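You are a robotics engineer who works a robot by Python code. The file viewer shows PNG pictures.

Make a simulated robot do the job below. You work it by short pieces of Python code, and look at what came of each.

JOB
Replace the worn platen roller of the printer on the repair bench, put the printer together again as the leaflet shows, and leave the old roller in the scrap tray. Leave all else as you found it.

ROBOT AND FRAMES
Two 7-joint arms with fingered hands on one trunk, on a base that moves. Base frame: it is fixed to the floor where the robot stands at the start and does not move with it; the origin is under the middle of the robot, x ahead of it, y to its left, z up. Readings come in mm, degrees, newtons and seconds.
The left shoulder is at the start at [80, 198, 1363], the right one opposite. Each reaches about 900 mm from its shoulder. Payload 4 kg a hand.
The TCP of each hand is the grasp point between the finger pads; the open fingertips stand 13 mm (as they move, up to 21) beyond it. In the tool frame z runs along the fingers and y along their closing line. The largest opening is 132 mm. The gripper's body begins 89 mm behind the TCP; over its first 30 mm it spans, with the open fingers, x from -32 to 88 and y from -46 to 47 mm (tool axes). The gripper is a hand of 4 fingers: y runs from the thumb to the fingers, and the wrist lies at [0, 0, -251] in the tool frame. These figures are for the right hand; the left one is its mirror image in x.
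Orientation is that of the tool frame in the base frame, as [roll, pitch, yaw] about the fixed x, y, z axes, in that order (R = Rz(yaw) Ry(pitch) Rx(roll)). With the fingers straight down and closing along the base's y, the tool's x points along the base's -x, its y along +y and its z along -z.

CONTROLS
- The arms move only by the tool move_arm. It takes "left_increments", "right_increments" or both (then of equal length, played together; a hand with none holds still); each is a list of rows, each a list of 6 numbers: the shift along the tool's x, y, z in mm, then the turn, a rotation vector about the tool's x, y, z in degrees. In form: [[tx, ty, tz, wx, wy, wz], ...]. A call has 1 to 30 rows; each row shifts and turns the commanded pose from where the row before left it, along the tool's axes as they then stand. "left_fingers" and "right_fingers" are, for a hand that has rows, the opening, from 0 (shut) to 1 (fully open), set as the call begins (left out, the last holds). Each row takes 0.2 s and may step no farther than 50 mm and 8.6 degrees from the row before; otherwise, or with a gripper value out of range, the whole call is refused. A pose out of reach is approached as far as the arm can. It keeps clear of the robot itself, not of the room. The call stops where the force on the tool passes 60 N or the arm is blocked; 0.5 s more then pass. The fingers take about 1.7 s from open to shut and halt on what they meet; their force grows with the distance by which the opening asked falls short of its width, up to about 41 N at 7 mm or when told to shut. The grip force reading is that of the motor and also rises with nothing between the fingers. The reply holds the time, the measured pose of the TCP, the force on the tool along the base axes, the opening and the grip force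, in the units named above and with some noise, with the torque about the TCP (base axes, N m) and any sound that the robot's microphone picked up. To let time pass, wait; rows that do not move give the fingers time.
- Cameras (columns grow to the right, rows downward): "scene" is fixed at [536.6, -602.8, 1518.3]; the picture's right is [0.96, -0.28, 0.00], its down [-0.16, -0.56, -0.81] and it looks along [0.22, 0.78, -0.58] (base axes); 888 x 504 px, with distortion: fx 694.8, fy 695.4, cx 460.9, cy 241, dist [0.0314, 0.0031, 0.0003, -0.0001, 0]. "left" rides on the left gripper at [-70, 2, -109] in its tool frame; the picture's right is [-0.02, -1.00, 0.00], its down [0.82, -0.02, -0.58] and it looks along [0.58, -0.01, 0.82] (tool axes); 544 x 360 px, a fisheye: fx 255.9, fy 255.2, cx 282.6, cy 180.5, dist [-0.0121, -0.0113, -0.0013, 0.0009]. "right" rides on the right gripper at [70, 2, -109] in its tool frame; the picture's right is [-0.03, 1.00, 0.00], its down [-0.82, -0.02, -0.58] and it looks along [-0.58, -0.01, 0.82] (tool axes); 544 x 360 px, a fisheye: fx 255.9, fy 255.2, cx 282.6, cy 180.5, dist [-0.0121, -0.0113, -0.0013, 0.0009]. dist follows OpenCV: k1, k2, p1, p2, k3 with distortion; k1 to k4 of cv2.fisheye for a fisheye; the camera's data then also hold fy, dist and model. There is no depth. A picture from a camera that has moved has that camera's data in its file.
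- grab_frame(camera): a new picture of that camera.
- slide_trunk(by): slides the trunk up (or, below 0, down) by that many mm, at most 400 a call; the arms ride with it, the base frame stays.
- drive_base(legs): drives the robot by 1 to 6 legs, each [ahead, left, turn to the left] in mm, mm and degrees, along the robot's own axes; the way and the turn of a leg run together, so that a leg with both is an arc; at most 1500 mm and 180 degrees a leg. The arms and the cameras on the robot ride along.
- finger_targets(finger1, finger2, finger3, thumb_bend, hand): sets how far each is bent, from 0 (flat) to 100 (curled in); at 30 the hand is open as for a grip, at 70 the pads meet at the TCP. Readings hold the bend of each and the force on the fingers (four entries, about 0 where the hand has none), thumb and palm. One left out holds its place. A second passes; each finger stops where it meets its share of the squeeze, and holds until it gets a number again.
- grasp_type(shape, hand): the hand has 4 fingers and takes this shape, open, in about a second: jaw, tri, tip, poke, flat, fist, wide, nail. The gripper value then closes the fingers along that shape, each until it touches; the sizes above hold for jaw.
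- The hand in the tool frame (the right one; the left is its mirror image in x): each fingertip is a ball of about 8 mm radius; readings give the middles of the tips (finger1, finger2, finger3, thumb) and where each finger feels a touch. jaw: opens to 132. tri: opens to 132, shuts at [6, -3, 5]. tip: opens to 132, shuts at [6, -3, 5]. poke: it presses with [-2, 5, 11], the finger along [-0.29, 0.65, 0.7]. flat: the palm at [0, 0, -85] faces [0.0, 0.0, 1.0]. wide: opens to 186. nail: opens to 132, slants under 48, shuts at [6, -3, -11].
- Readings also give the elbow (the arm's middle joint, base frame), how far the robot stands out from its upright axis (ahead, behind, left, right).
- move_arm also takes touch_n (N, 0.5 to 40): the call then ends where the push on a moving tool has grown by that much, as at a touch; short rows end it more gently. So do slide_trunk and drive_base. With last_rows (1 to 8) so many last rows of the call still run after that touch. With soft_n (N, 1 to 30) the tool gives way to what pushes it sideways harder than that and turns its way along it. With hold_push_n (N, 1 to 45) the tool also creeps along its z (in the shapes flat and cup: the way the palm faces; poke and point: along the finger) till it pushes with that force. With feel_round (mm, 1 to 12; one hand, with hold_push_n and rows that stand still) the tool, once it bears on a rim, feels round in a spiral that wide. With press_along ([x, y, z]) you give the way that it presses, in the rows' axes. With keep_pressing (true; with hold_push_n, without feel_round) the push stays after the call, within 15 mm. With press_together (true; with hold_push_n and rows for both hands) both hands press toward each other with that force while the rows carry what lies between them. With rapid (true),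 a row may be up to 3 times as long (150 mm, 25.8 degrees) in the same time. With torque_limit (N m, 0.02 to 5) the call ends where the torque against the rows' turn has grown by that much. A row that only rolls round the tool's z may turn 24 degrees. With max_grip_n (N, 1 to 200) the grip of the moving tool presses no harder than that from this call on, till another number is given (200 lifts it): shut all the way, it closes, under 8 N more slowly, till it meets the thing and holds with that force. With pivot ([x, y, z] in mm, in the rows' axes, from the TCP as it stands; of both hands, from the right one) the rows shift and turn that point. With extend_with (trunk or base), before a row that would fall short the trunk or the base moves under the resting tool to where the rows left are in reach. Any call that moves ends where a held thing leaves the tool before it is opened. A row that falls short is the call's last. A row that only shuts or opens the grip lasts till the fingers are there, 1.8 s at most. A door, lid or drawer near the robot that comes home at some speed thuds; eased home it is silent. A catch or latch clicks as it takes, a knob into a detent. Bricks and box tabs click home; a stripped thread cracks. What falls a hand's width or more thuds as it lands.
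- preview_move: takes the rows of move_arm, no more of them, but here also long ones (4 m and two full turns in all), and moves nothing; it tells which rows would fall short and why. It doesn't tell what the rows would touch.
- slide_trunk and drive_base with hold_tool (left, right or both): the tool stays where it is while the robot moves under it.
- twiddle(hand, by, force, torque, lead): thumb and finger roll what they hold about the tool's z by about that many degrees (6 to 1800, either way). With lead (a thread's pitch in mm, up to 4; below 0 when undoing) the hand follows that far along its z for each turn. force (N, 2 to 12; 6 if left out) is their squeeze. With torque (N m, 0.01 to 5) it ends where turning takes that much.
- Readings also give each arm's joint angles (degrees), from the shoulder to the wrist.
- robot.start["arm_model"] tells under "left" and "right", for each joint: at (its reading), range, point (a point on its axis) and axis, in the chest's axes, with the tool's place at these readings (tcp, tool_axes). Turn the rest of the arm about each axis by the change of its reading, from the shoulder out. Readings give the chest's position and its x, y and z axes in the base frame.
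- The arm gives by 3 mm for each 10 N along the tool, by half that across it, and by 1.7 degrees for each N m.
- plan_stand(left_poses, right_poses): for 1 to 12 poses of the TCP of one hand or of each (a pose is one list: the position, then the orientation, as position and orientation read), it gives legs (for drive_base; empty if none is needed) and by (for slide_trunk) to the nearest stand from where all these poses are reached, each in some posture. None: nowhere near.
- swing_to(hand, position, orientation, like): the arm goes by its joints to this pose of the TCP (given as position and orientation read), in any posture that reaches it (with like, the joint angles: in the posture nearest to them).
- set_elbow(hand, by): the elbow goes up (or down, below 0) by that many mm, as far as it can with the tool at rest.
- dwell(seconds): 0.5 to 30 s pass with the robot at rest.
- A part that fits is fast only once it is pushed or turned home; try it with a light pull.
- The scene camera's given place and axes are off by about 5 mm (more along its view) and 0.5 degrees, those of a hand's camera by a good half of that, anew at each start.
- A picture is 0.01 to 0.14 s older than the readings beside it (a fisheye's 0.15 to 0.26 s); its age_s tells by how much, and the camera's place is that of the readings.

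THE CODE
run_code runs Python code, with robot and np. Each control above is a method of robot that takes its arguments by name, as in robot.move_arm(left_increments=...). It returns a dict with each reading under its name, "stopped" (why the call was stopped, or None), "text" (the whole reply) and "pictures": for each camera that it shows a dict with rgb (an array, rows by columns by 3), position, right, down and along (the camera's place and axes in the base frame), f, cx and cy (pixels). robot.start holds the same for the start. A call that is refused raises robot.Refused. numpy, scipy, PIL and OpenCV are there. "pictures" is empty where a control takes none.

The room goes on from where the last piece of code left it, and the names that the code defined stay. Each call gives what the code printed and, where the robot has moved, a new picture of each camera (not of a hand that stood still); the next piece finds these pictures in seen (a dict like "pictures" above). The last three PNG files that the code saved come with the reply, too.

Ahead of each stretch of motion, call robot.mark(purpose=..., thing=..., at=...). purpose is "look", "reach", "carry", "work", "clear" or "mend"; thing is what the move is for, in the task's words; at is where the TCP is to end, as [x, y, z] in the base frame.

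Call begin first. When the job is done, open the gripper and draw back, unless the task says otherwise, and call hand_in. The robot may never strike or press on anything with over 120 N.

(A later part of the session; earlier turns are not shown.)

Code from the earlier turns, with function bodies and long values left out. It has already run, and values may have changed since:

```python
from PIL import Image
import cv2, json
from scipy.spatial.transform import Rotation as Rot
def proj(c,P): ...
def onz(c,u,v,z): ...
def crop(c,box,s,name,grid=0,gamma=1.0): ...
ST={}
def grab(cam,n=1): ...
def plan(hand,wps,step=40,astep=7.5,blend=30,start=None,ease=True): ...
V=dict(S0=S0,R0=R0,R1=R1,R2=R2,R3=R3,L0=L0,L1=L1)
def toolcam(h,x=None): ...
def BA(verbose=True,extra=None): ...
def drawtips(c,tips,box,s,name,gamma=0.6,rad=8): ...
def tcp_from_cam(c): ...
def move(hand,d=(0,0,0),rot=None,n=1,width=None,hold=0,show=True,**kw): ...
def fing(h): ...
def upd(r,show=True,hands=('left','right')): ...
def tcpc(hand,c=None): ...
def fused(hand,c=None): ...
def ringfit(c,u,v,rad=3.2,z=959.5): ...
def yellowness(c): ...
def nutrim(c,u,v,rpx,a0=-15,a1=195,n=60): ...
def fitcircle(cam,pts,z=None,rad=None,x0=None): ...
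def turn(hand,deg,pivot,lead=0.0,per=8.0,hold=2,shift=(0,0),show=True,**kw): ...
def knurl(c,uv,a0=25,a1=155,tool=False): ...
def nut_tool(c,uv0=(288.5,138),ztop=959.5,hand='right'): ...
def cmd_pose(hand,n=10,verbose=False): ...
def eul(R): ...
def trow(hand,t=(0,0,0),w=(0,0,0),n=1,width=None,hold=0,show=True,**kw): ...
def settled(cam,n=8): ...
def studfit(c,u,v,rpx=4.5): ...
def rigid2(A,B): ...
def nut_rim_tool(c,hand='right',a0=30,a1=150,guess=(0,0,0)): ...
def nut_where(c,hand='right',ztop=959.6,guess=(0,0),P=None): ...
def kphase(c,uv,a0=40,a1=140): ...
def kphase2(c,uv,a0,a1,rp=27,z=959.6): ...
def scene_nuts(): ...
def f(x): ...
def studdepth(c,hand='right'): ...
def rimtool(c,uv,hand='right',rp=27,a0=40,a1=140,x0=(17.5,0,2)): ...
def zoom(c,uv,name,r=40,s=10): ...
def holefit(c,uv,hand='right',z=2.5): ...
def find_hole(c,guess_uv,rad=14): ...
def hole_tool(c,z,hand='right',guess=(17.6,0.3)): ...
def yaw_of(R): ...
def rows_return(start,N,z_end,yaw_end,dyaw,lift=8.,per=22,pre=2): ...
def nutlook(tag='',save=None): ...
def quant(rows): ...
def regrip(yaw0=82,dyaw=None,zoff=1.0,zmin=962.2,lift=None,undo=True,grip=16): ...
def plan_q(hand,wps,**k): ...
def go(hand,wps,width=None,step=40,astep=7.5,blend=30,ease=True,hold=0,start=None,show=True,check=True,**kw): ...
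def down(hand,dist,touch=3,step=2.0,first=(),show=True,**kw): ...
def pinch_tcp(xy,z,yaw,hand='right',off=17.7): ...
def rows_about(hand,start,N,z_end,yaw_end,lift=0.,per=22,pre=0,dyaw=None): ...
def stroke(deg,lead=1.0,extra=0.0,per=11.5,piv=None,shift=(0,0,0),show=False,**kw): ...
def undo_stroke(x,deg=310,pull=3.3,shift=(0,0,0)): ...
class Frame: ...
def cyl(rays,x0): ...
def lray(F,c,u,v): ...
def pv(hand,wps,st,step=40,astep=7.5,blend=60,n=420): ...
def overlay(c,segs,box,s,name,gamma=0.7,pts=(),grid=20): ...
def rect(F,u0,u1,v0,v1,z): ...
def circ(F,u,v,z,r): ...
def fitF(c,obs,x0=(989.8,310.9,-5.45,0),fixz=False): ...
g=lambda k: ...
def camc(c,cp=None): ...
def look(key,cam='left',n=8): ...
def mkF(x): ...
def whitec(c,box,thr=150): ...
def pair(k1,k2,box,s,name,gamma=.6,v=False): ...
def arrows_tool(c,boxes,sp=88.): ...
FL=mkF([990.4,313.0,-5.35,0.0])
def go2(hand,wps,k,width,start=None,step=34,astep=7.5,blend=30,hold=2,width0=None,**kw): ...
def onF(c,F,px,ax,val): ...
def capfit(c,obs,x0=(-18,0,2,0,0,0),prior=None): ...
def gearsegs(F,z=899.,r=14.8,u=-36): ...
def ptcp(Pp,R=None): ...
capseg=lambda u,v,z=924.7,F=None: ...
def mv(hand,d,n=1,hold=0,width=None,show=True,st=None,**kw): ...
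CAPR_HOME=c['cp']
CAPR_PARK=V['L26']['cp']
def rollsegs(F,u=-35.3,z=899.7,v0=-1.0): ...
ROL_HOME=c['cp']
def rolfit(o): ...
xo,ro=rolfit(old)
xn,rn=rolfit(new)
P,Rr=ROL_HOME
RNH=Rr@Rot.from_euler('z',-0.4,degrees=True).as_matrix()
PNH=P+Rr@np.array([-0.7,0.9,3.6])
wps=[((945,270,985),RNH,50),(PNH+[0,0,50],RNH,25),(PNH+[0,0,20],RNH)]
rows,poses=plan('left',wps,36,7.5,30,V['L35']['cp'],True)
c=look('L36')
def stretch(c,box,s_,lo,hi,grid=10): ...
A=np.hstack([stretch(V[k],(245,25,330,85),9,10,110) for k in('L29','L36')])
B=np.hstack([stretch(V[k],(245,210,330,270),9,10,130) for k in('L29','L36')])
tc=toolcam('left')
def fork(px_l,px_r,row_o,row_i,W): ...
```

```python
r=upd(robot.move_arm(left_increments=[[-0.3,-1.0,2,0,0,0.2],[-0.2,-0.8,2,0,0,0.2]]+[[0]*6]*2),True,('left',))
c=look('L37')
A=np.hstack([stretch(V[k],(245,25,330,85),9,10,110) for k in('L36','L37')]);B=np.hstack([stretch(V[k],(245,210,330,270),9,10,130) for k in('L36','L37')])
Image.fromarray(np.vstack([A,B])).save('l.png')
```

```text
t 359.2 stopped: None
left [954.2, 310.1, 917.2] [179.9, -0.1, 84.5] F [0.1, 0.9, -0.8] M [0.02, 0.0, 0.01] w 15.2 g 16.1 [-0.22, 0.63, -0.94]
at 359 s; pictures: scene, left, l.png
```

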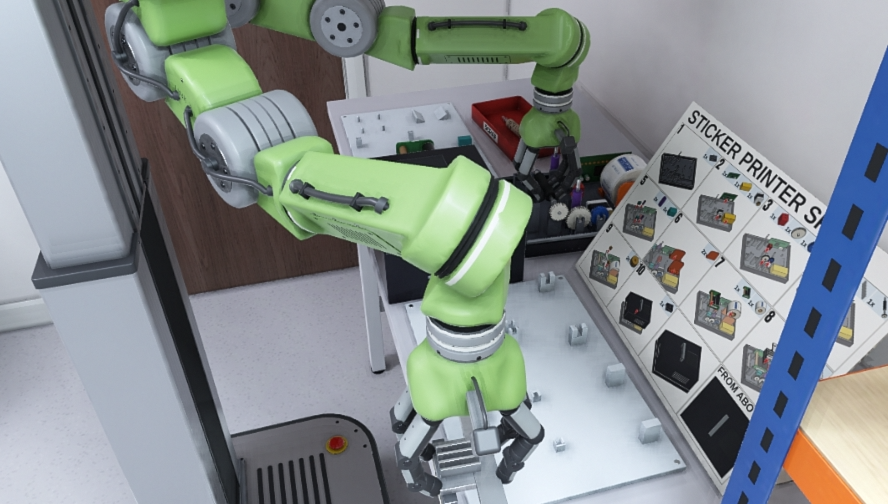

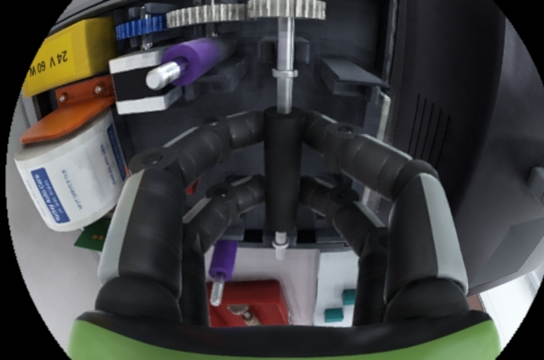

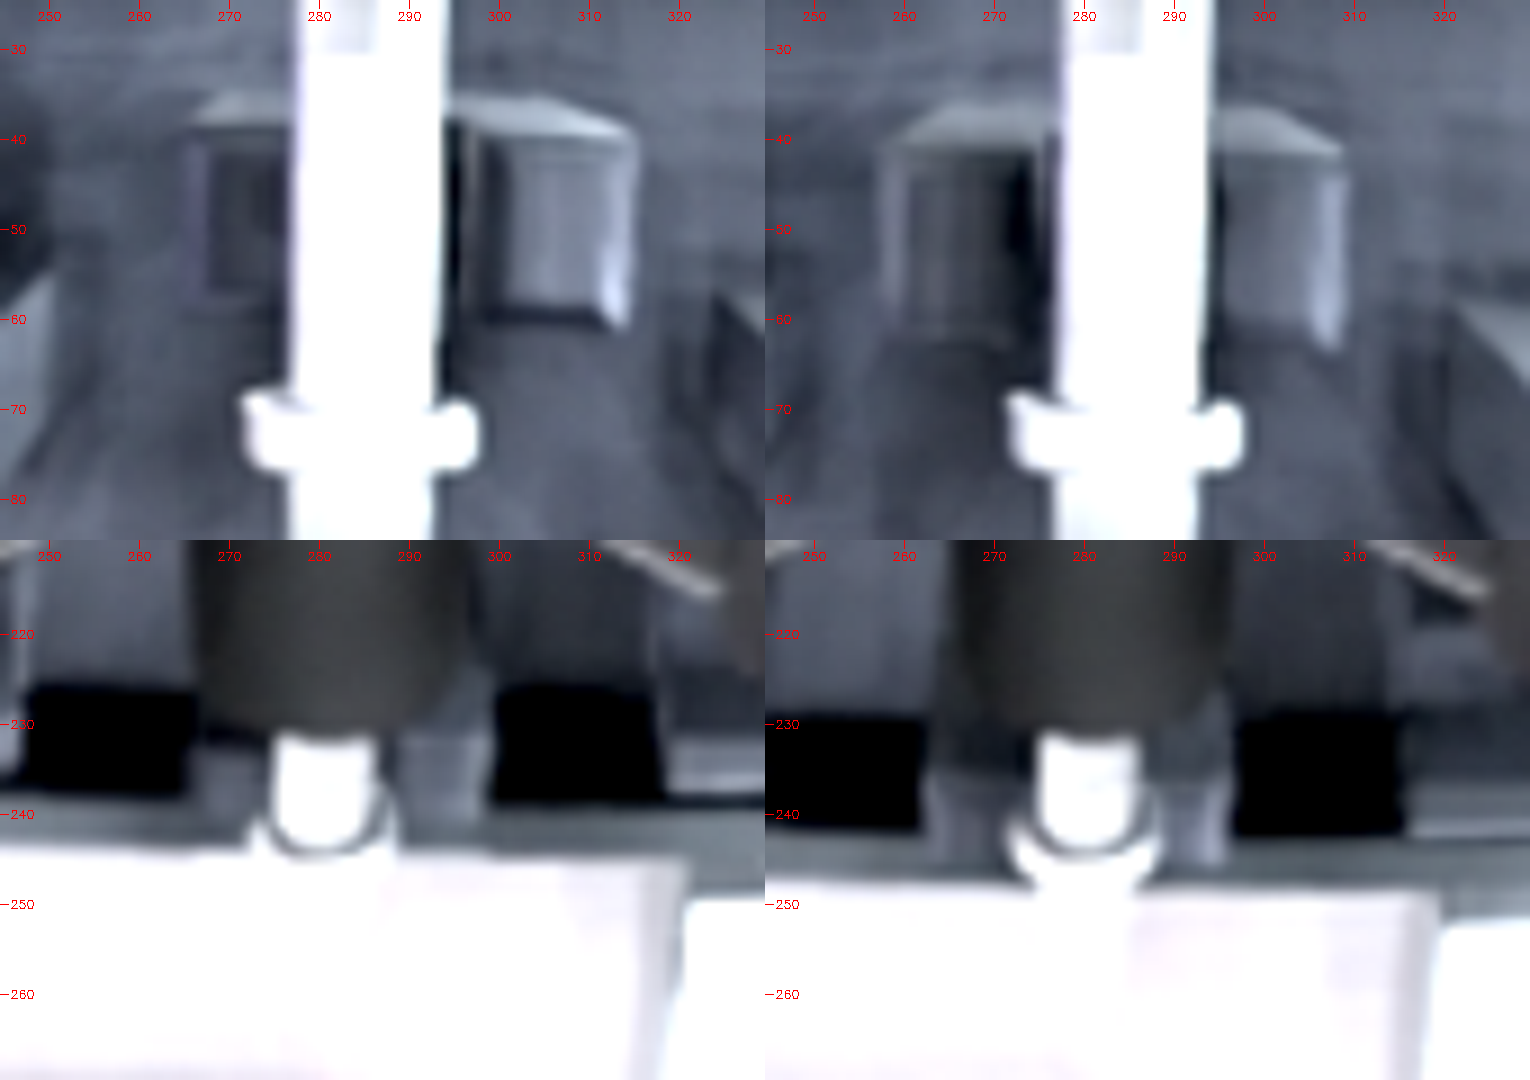

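```python
robot.mark(purpose='carry',thing='new platen roller',at=[954,310,900])
r=upd(robot.move_arm(left_increments=[[0,0.2,2.5,0,0,0],[0,0.2,2.5,0,0,0]]+[[0,0,2.5,0,0,0]]*3+[[0,0,1.5,0,0,0]]*3+[[0]*6]*2,touch_n=4),True,('left',))
c=look('L38');V['S26']=grab('scene',12);print(c['cp'][0],ST['left_finger forces'])
A=np.hstack([stretch(V[k],(235,0,330,85),8,10,190) for k in('L29','L38')]);B=np.hstack([stretch(V[k],(235,210,330,270),8,10,130) for k in('L29','L38')])
Image.fromarray(np.vstack([A,B])).save('l.png')
pair('S22','S26',(520,160,600,240),9,'s.png',.6)
```

```text
t 361.4 stopped: None
left [955.0, 310.6, 899.1] [179.9, -0.1, 84.5] F [1.0, -0.7, -1.1] M [0.01, -0.01, 0.03] w 15.2 g 15.8 [0.48, -0.6, -0.11]
[954.3 310.2 899.6] [12.7, 12.7, 12.1, 0.1, 12.9, 0.0]
at 361 s; pictures: scene, left, l.png, s.png
```

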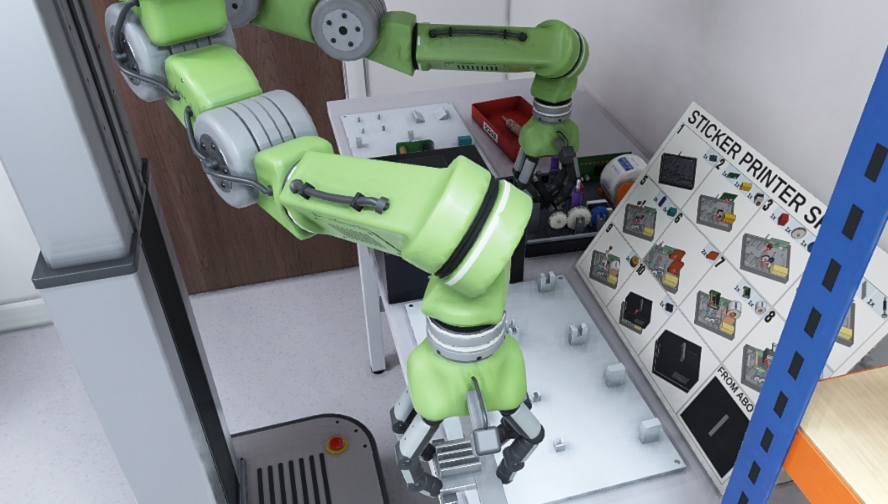

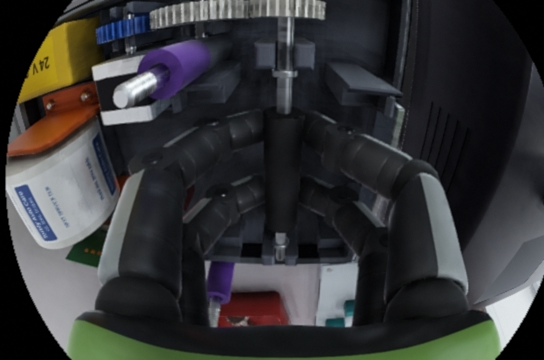

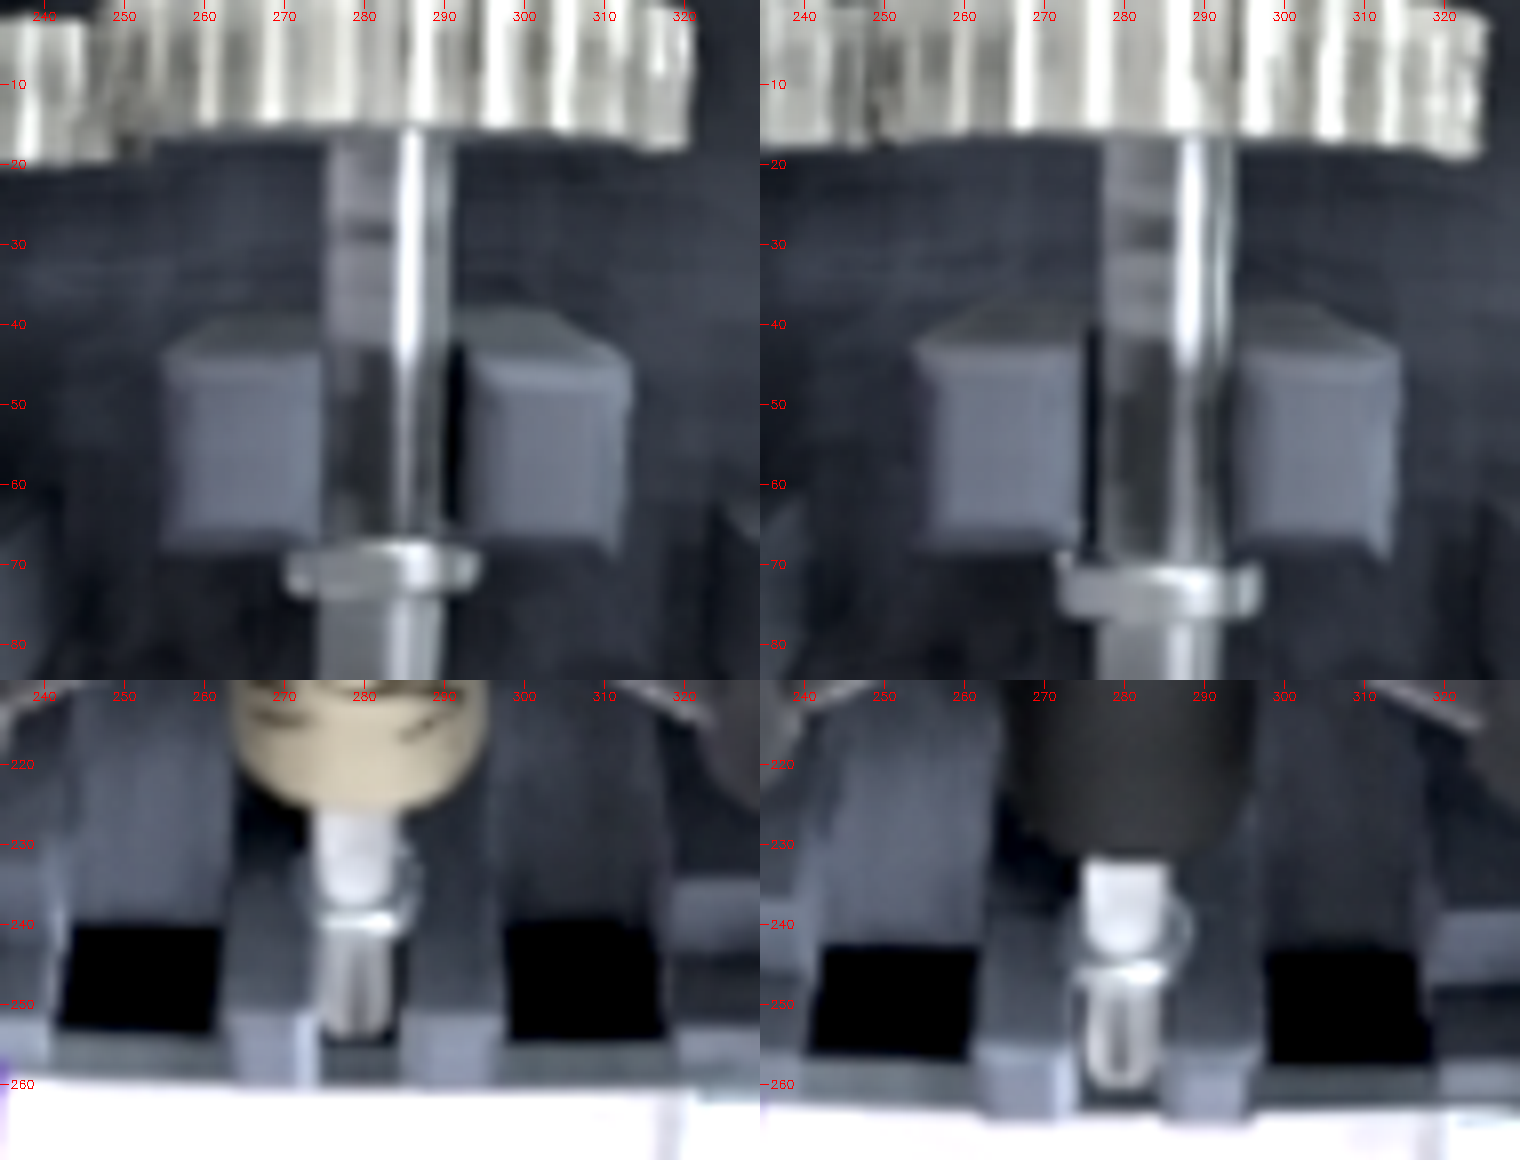

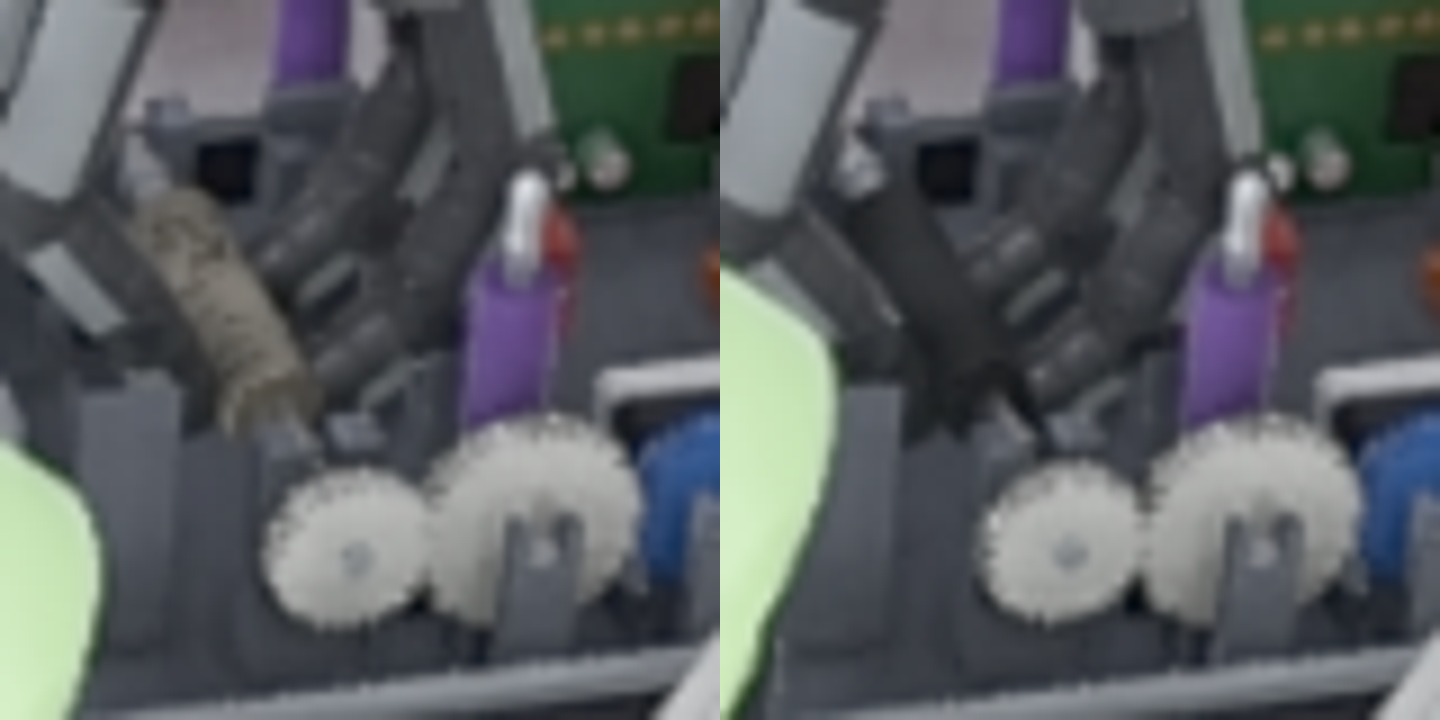

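```python
r=upd(robot.move_arm(left_increments=[[0,0.2,0.8,0,0,0],[0,0.1,0.7,0,0,0],[0]*6]),True,('left',))
robot.mark(purpose='clear',thing='new platen roller',at=[954,310,975])
r=upd(robot.move_arm(left_increments=[[0]*6]*3,left_fingers=27/132),True,('left',))
c=look('L39');V['S27']=grab('scene',12);print(c['cp'][0],ST['left_finger forces'],ST['left_fingertips'])
pair('S24' if False else 'S15','S27',(520,160,600,240),9,'s.png',.6)
pair('L28','L39',(190,0,380,270),3.5,'l.png',.6)
```

```text
t 362.1 stopped: None
left [954.9, 310.1, 897.5] [179.9, -0.1, 84.5] F [-0.2, -0.1, 0.1] M [-0.02, 0.01, -0.02] w 15.3 g 16.0 
t 363.8 stopped: None
left [954.1, 311.4, 898.5] [179.9, -0.1, 84.6] F [-0.5, -0.4, -0.2] M [-0.01, 0.01, -0.02] w 28.0 g 0.1 [0.03, -0.12, 0.54]
[954.5 310.1 898.1] [0.1, 0.0, 0.1, 0.0, 0.0, 0.0] [[-18.2, 21.2, 5.7], [17.4, 21.0, 5.6], [18.0, -21.7, 5.5], [-18.4, -21.9, 5.5]]
at 364 s; pictures: scene, left, s.png, l.png
```

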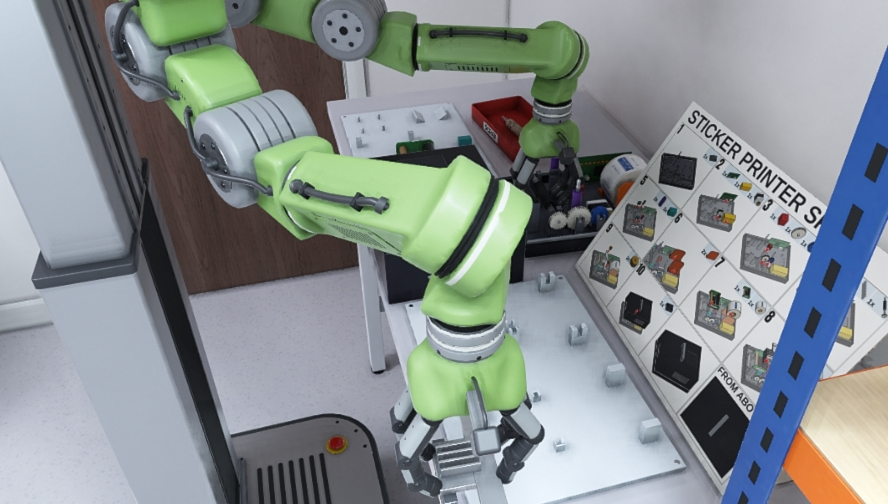

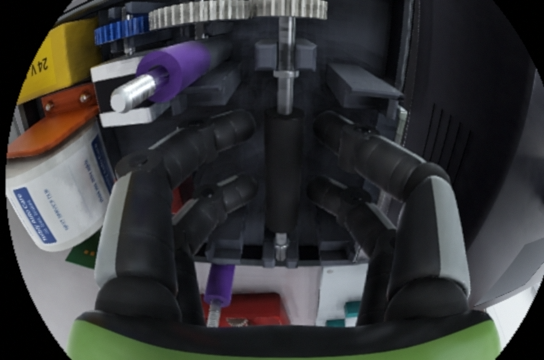

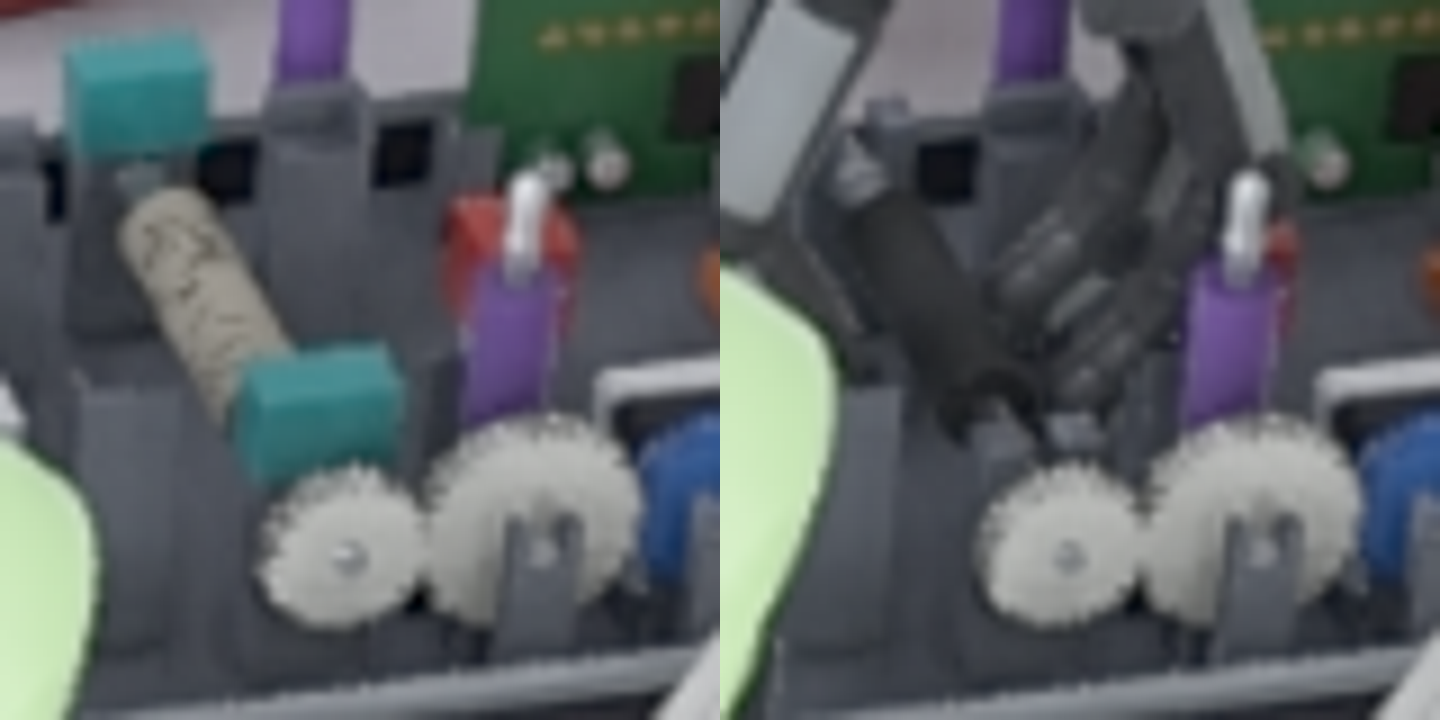

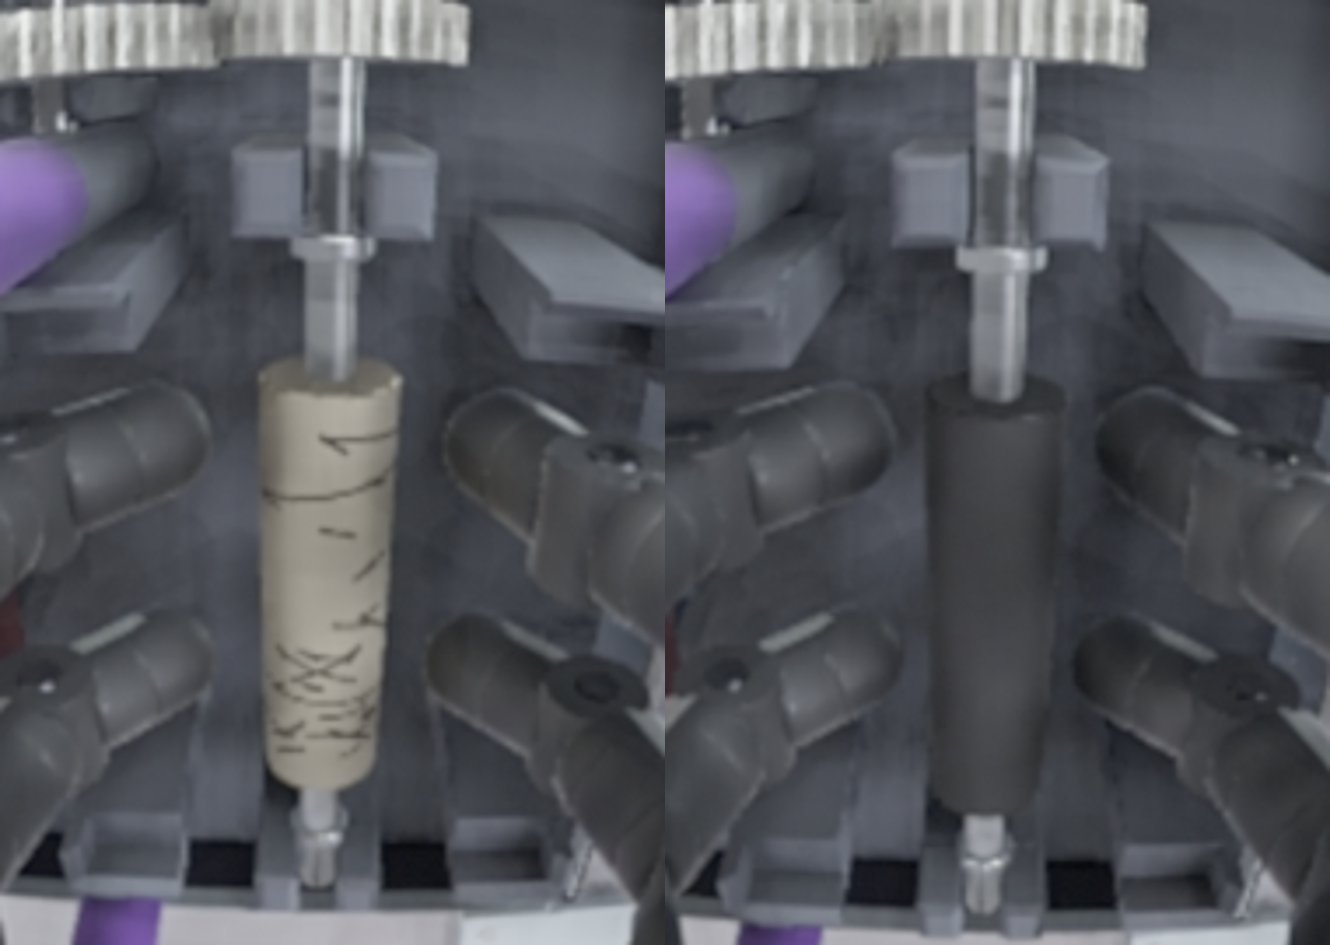

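```python
x,res=capfit(V['L26'],[((-1,1,1),(269.5,180.3)),((-1,-1,1),(296.2,181)),((1,1,1),(270,222.7)),((1,-1,1),(294.6,223.2)),((-1,1,0),(271,169.5)),((-1,-1,0),(294.5,170))],x0=(25,0,0,0,12,0),prior=[0,0,0,3,3,0]);print(x.round(1),res.round(1))
P,Rr=CAPR_PARK;CR=P+Rr@x[:3];print(CR)
CR[2]=875.2
G=ptcp(CR-[0,0,3.4],Rr);print(G)
st_=V['L39']['cp']
robot.mark(purpose='reach',thing='bearing cap (right)',at=G.round().tolist())
wps=[(st_[0]+[0,0,82],st_[1],30),((925,470,978),None,50),(G+[0,0,55],Rr,30),(G,Rr)]
r=go('left',wps,step=34,astep=8,start=st_,hold=2)
c=look('L40');V['S28']=grab('scene',12);print(c['cp'][0],ST['left_finger forces'])
crop(V['L40'],(230,130,340,260),7,'l.png',grid=10,gamma=.5)
pair('S15','S28',(505,150,615,245),6.5,'s.png',.6)
```

```text
[25.1 -0.9  1.1  0.  12.1 -0.5] [ 0.2  0.9 -0.1  0.5  0.  -0.  -0.2 -0.2  0.  -0.6  0.  -0.8  0.  -0.   0.   0.   0.3 -0. ]
[900.4 600.6 874.5]
[883.9 602.1 880.4]
t 367.9 stopped: None
left [883.0, 603.2, 880.5] [-179.8, 12.3, -5.2] F [0.9, -0.4, -0.1] M [0.0, 0.02, 0.0] w 27.9 g 0.0 [-0.09, -0.25, -0.13]
[883.9 602.1 880.4] [0.1, 0.0, 0.0, 0.1, 0.0, 0.0]
at 368 s; pictures: scene, left, l.png, s.png
```

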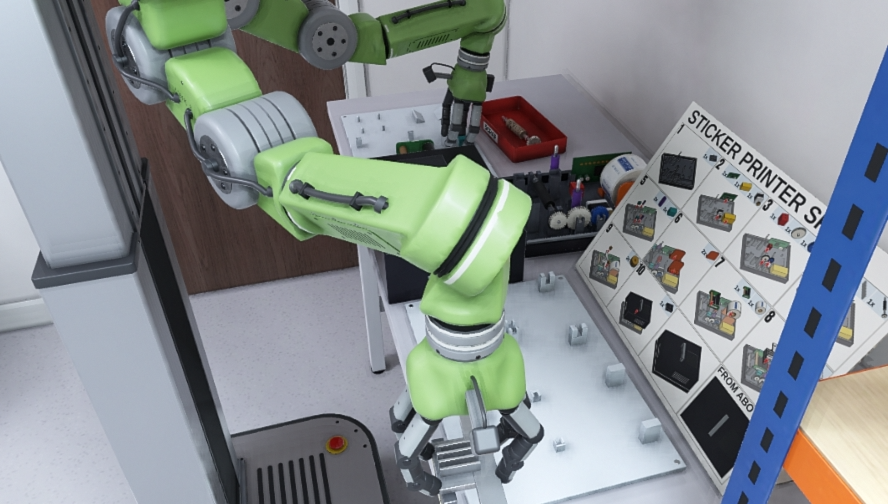

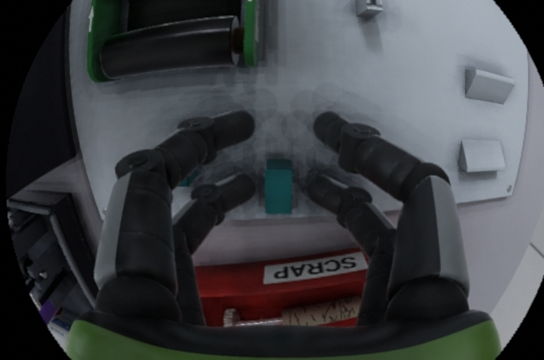

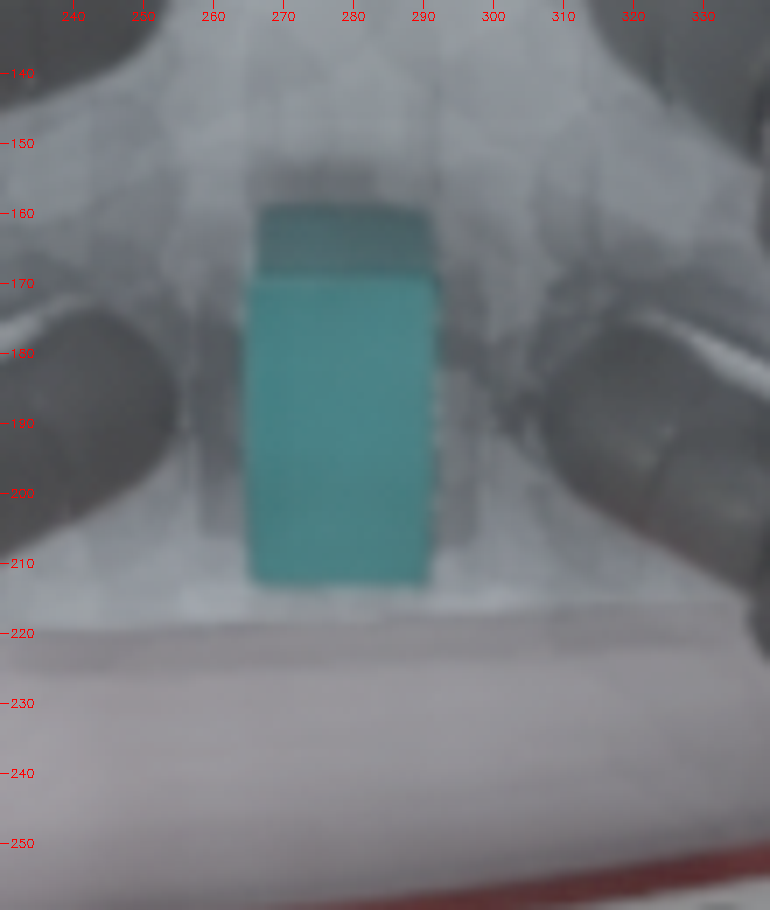

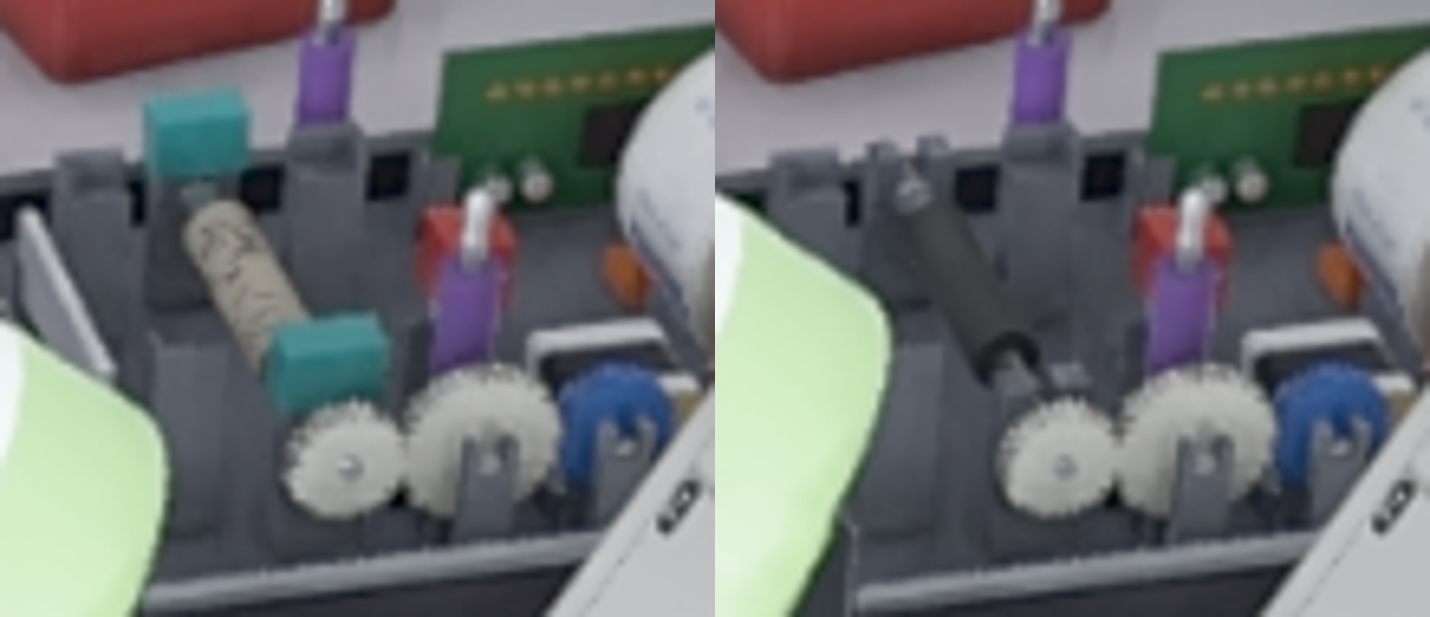

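```python
x,res=capfit(V['L40'],[((-1,1,1),(264.6,169)),((-1,-1,1),(292,169.3)),((1,1,1),(265,212.8)),((1,-1,1),(290.7,213)),((-1,1,0),(266.5,158.5)),((-1,-1,0),(290.7,158.8))],x0=(18,0,0,0,12,0),prior=[0,0,0,3,3,0]);print(x.round(1),res.round(1))
r=upd(robot.move_arm(left_increments=[[0.3,1.2,0,0,0,0]]),False)
r=upd(robot.move_arm(left_increments=[[0]*6]*6,left_fingers=0.0,max_grip_n=18),True,('left',))
print(ST['left_fingertips'],ST['left_finger forces'],ST.get('left_touch'))
c=look('L41')
Image.fromarray(stretch(V['L41'],(245,145,320,230),11,5,130)).save('l.png')
```

```text
[18.2  1.7  1.8 -0.  12.  -0.5] [ 0.1  0.3 -0.2  0.3  0.3  0.  -0.3  0.1  0.2 -0.4 -0.1 -0.4  0.   0.   0.  -0.   0.1 -0. ]
t 370.7 stopped: None
left [883.0, 602.8, 880.0] [-179.7, 12.3, -5.2] F [-0.5, -1.0, -0.1] M [0.02, -0.01, 0.03] w 0.6 g 17.9 [-0.06, -0.12, 0.1]
[[-18.3, 6.8, 4.8], [17.7, 12.0, 3.5], [18.8, -13.1, 3.7], [-18.2, -3.5, 4.1]] [0.1, 15.4, 15.4, 0.1, 0.1, 0.1] [None, [18.0, 6.6, 3.0], [18.2, -7.9, 3.9], None]
at 371 s; pictures: scene, left, l.png
```

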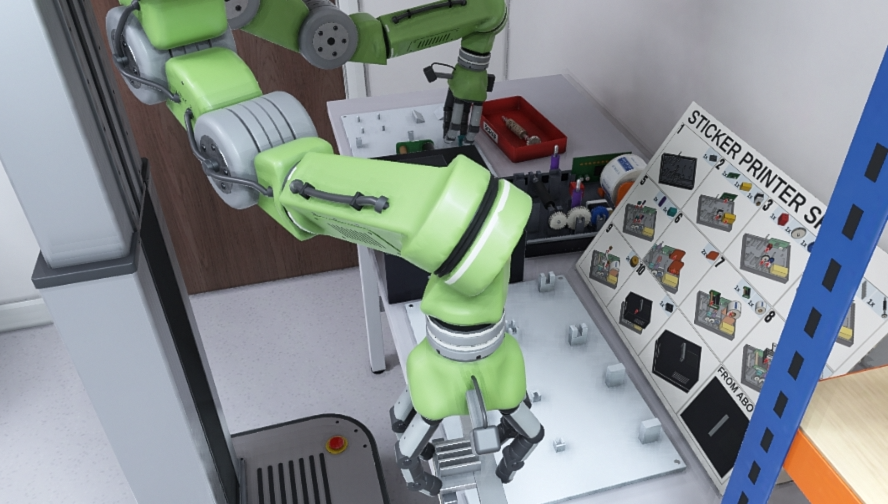

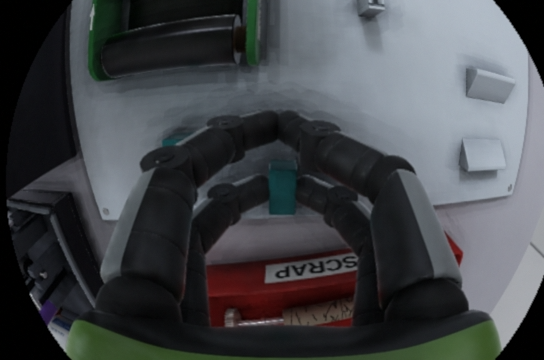

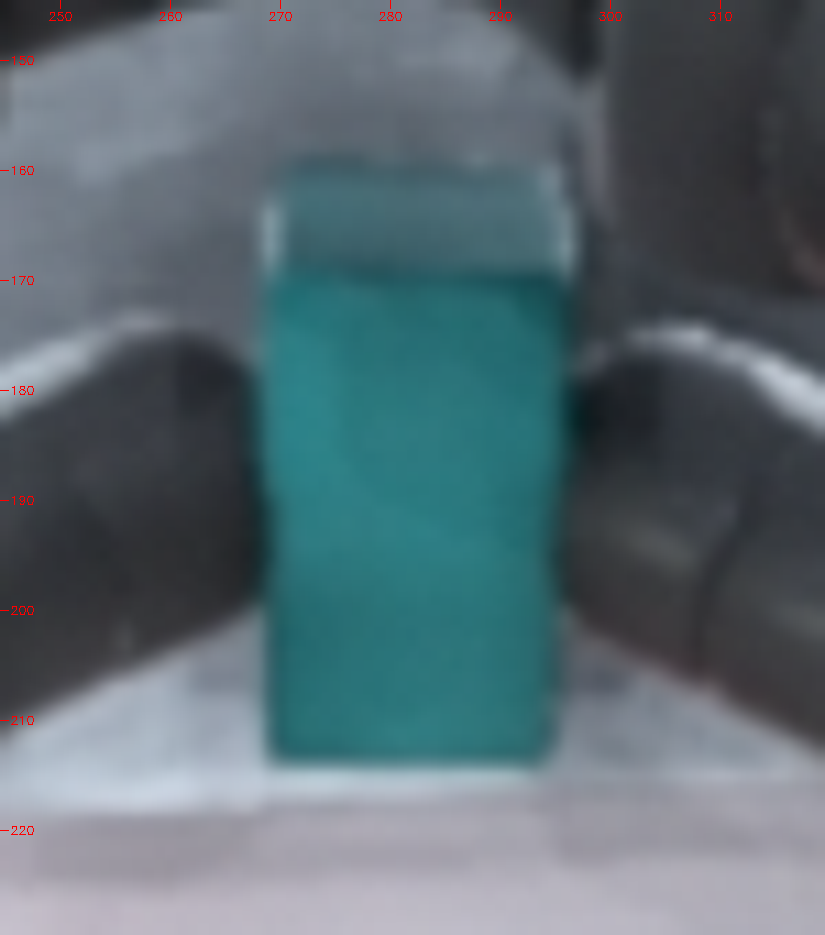

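```python
xh,res=capfit(V['L41'],[((-1,1,1),(268.2,169.2)),((-1,-1,1),(296.2,170)),((1,1,1),(268.8,213.8)),((1,-1,1),(294.8,214)),((-1,1,0),(270,158.8)),((-1,-1,0),(295,159.6))],x0=(18,0,0,0,12,0),prior=[0,0,0,0.1,1,0]);print(xh.round(1),res.round(1))
crop(V['L23'],(245,150,320,235),11,'l2.png',grid=10,gamma=.55)
x0_,res=capfit(V['L23'],[((-1,1,1),(270.5,180)),((-1,-1,1),(297,180.5)),((1,1,1),(270.2,221.7)),((1,-1,1),(295.7,222)),((-1,1,0),(271.7,168.2)),((-1,-1,0),(296.2,168.4))],x0=(25,0,0,0,12,0),prior=[0,0,0,0.1,1,0]);print(x0_.round(1),res.round(1))
P,Rr=CAPR_HOME;CSEAT_R=P+Rr@x0_[:3];print(CSEAT_R,FL.l(CSEAT_R))
Pr,Rq=ROL_HOME;print('fork',FL.l(Pr+Rq@np.array([-52.7,0.5,-6.6])),FL.l(Pr+Rq@np.array([62.8,-0.2,-6.6])))
Tg=CSEAT_R-Rr@xh[:3];print(Tg)
st_=V['L41']['cp']
robot.mark(purpose='carry',thing='bearing cap (right)',at=Tg.round().tolist())
wps=[(st_[0]+[0,-3,55],Rr,30),((925,450,975),Rr,60),(Tg+[0,3,42],Rr,22),(Tg+[0,0,11],Rr)]
r=go('left',wps,step=34,start=st_,hold=3)
c=look('L42');V['S29']=grab('scene',12);print(c['cp'][0],ST['left_finger forces'])
pair('L24','L42',(220,110,340,300),6,'l.png',.5)
```

```text
[17.4 -0.4  0.2  0.6 12.4 -0.8] [ 0.3  0.5 -0.2  0.1  0.2  0.1 -0.4  0.2  0.4 -0.3 -0.3 -0.7 -0.  -0.   0.   0.1  0.4 -0. ]
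[24.3 -1.3  0.9  0.8 12.1 -0.6] [-0.1  0.   0.   0.   0.5  0.1 -0.5  0.3  0.4 -0.3 -0.5 -0.1 -0.  -0.   0.   0.1  0.1 -0. ]
[949.5 258.5 925.3] [-35.7 -58.1 925.3]
fork [-34.6 -57.7 910.8] [-35.3  57.8 910.9]
[932.5 259.7 929.1]
t 374.4 stopped: None
left [933.6, 258.9, 938.9] [179.9, 12.2, -5.5] F [0.7, 0.4, -0.5] M [0.01, 0.0, 0.0] w 0.6 g 18.4 [0.3, -0.04, 0.21]
[932.6 259.7 940.3] [0.0, 15.6, 15.7, 0.1, 0.0, 0.0]
at 374 s; pictures: scene, left, l2.png, l.png
```

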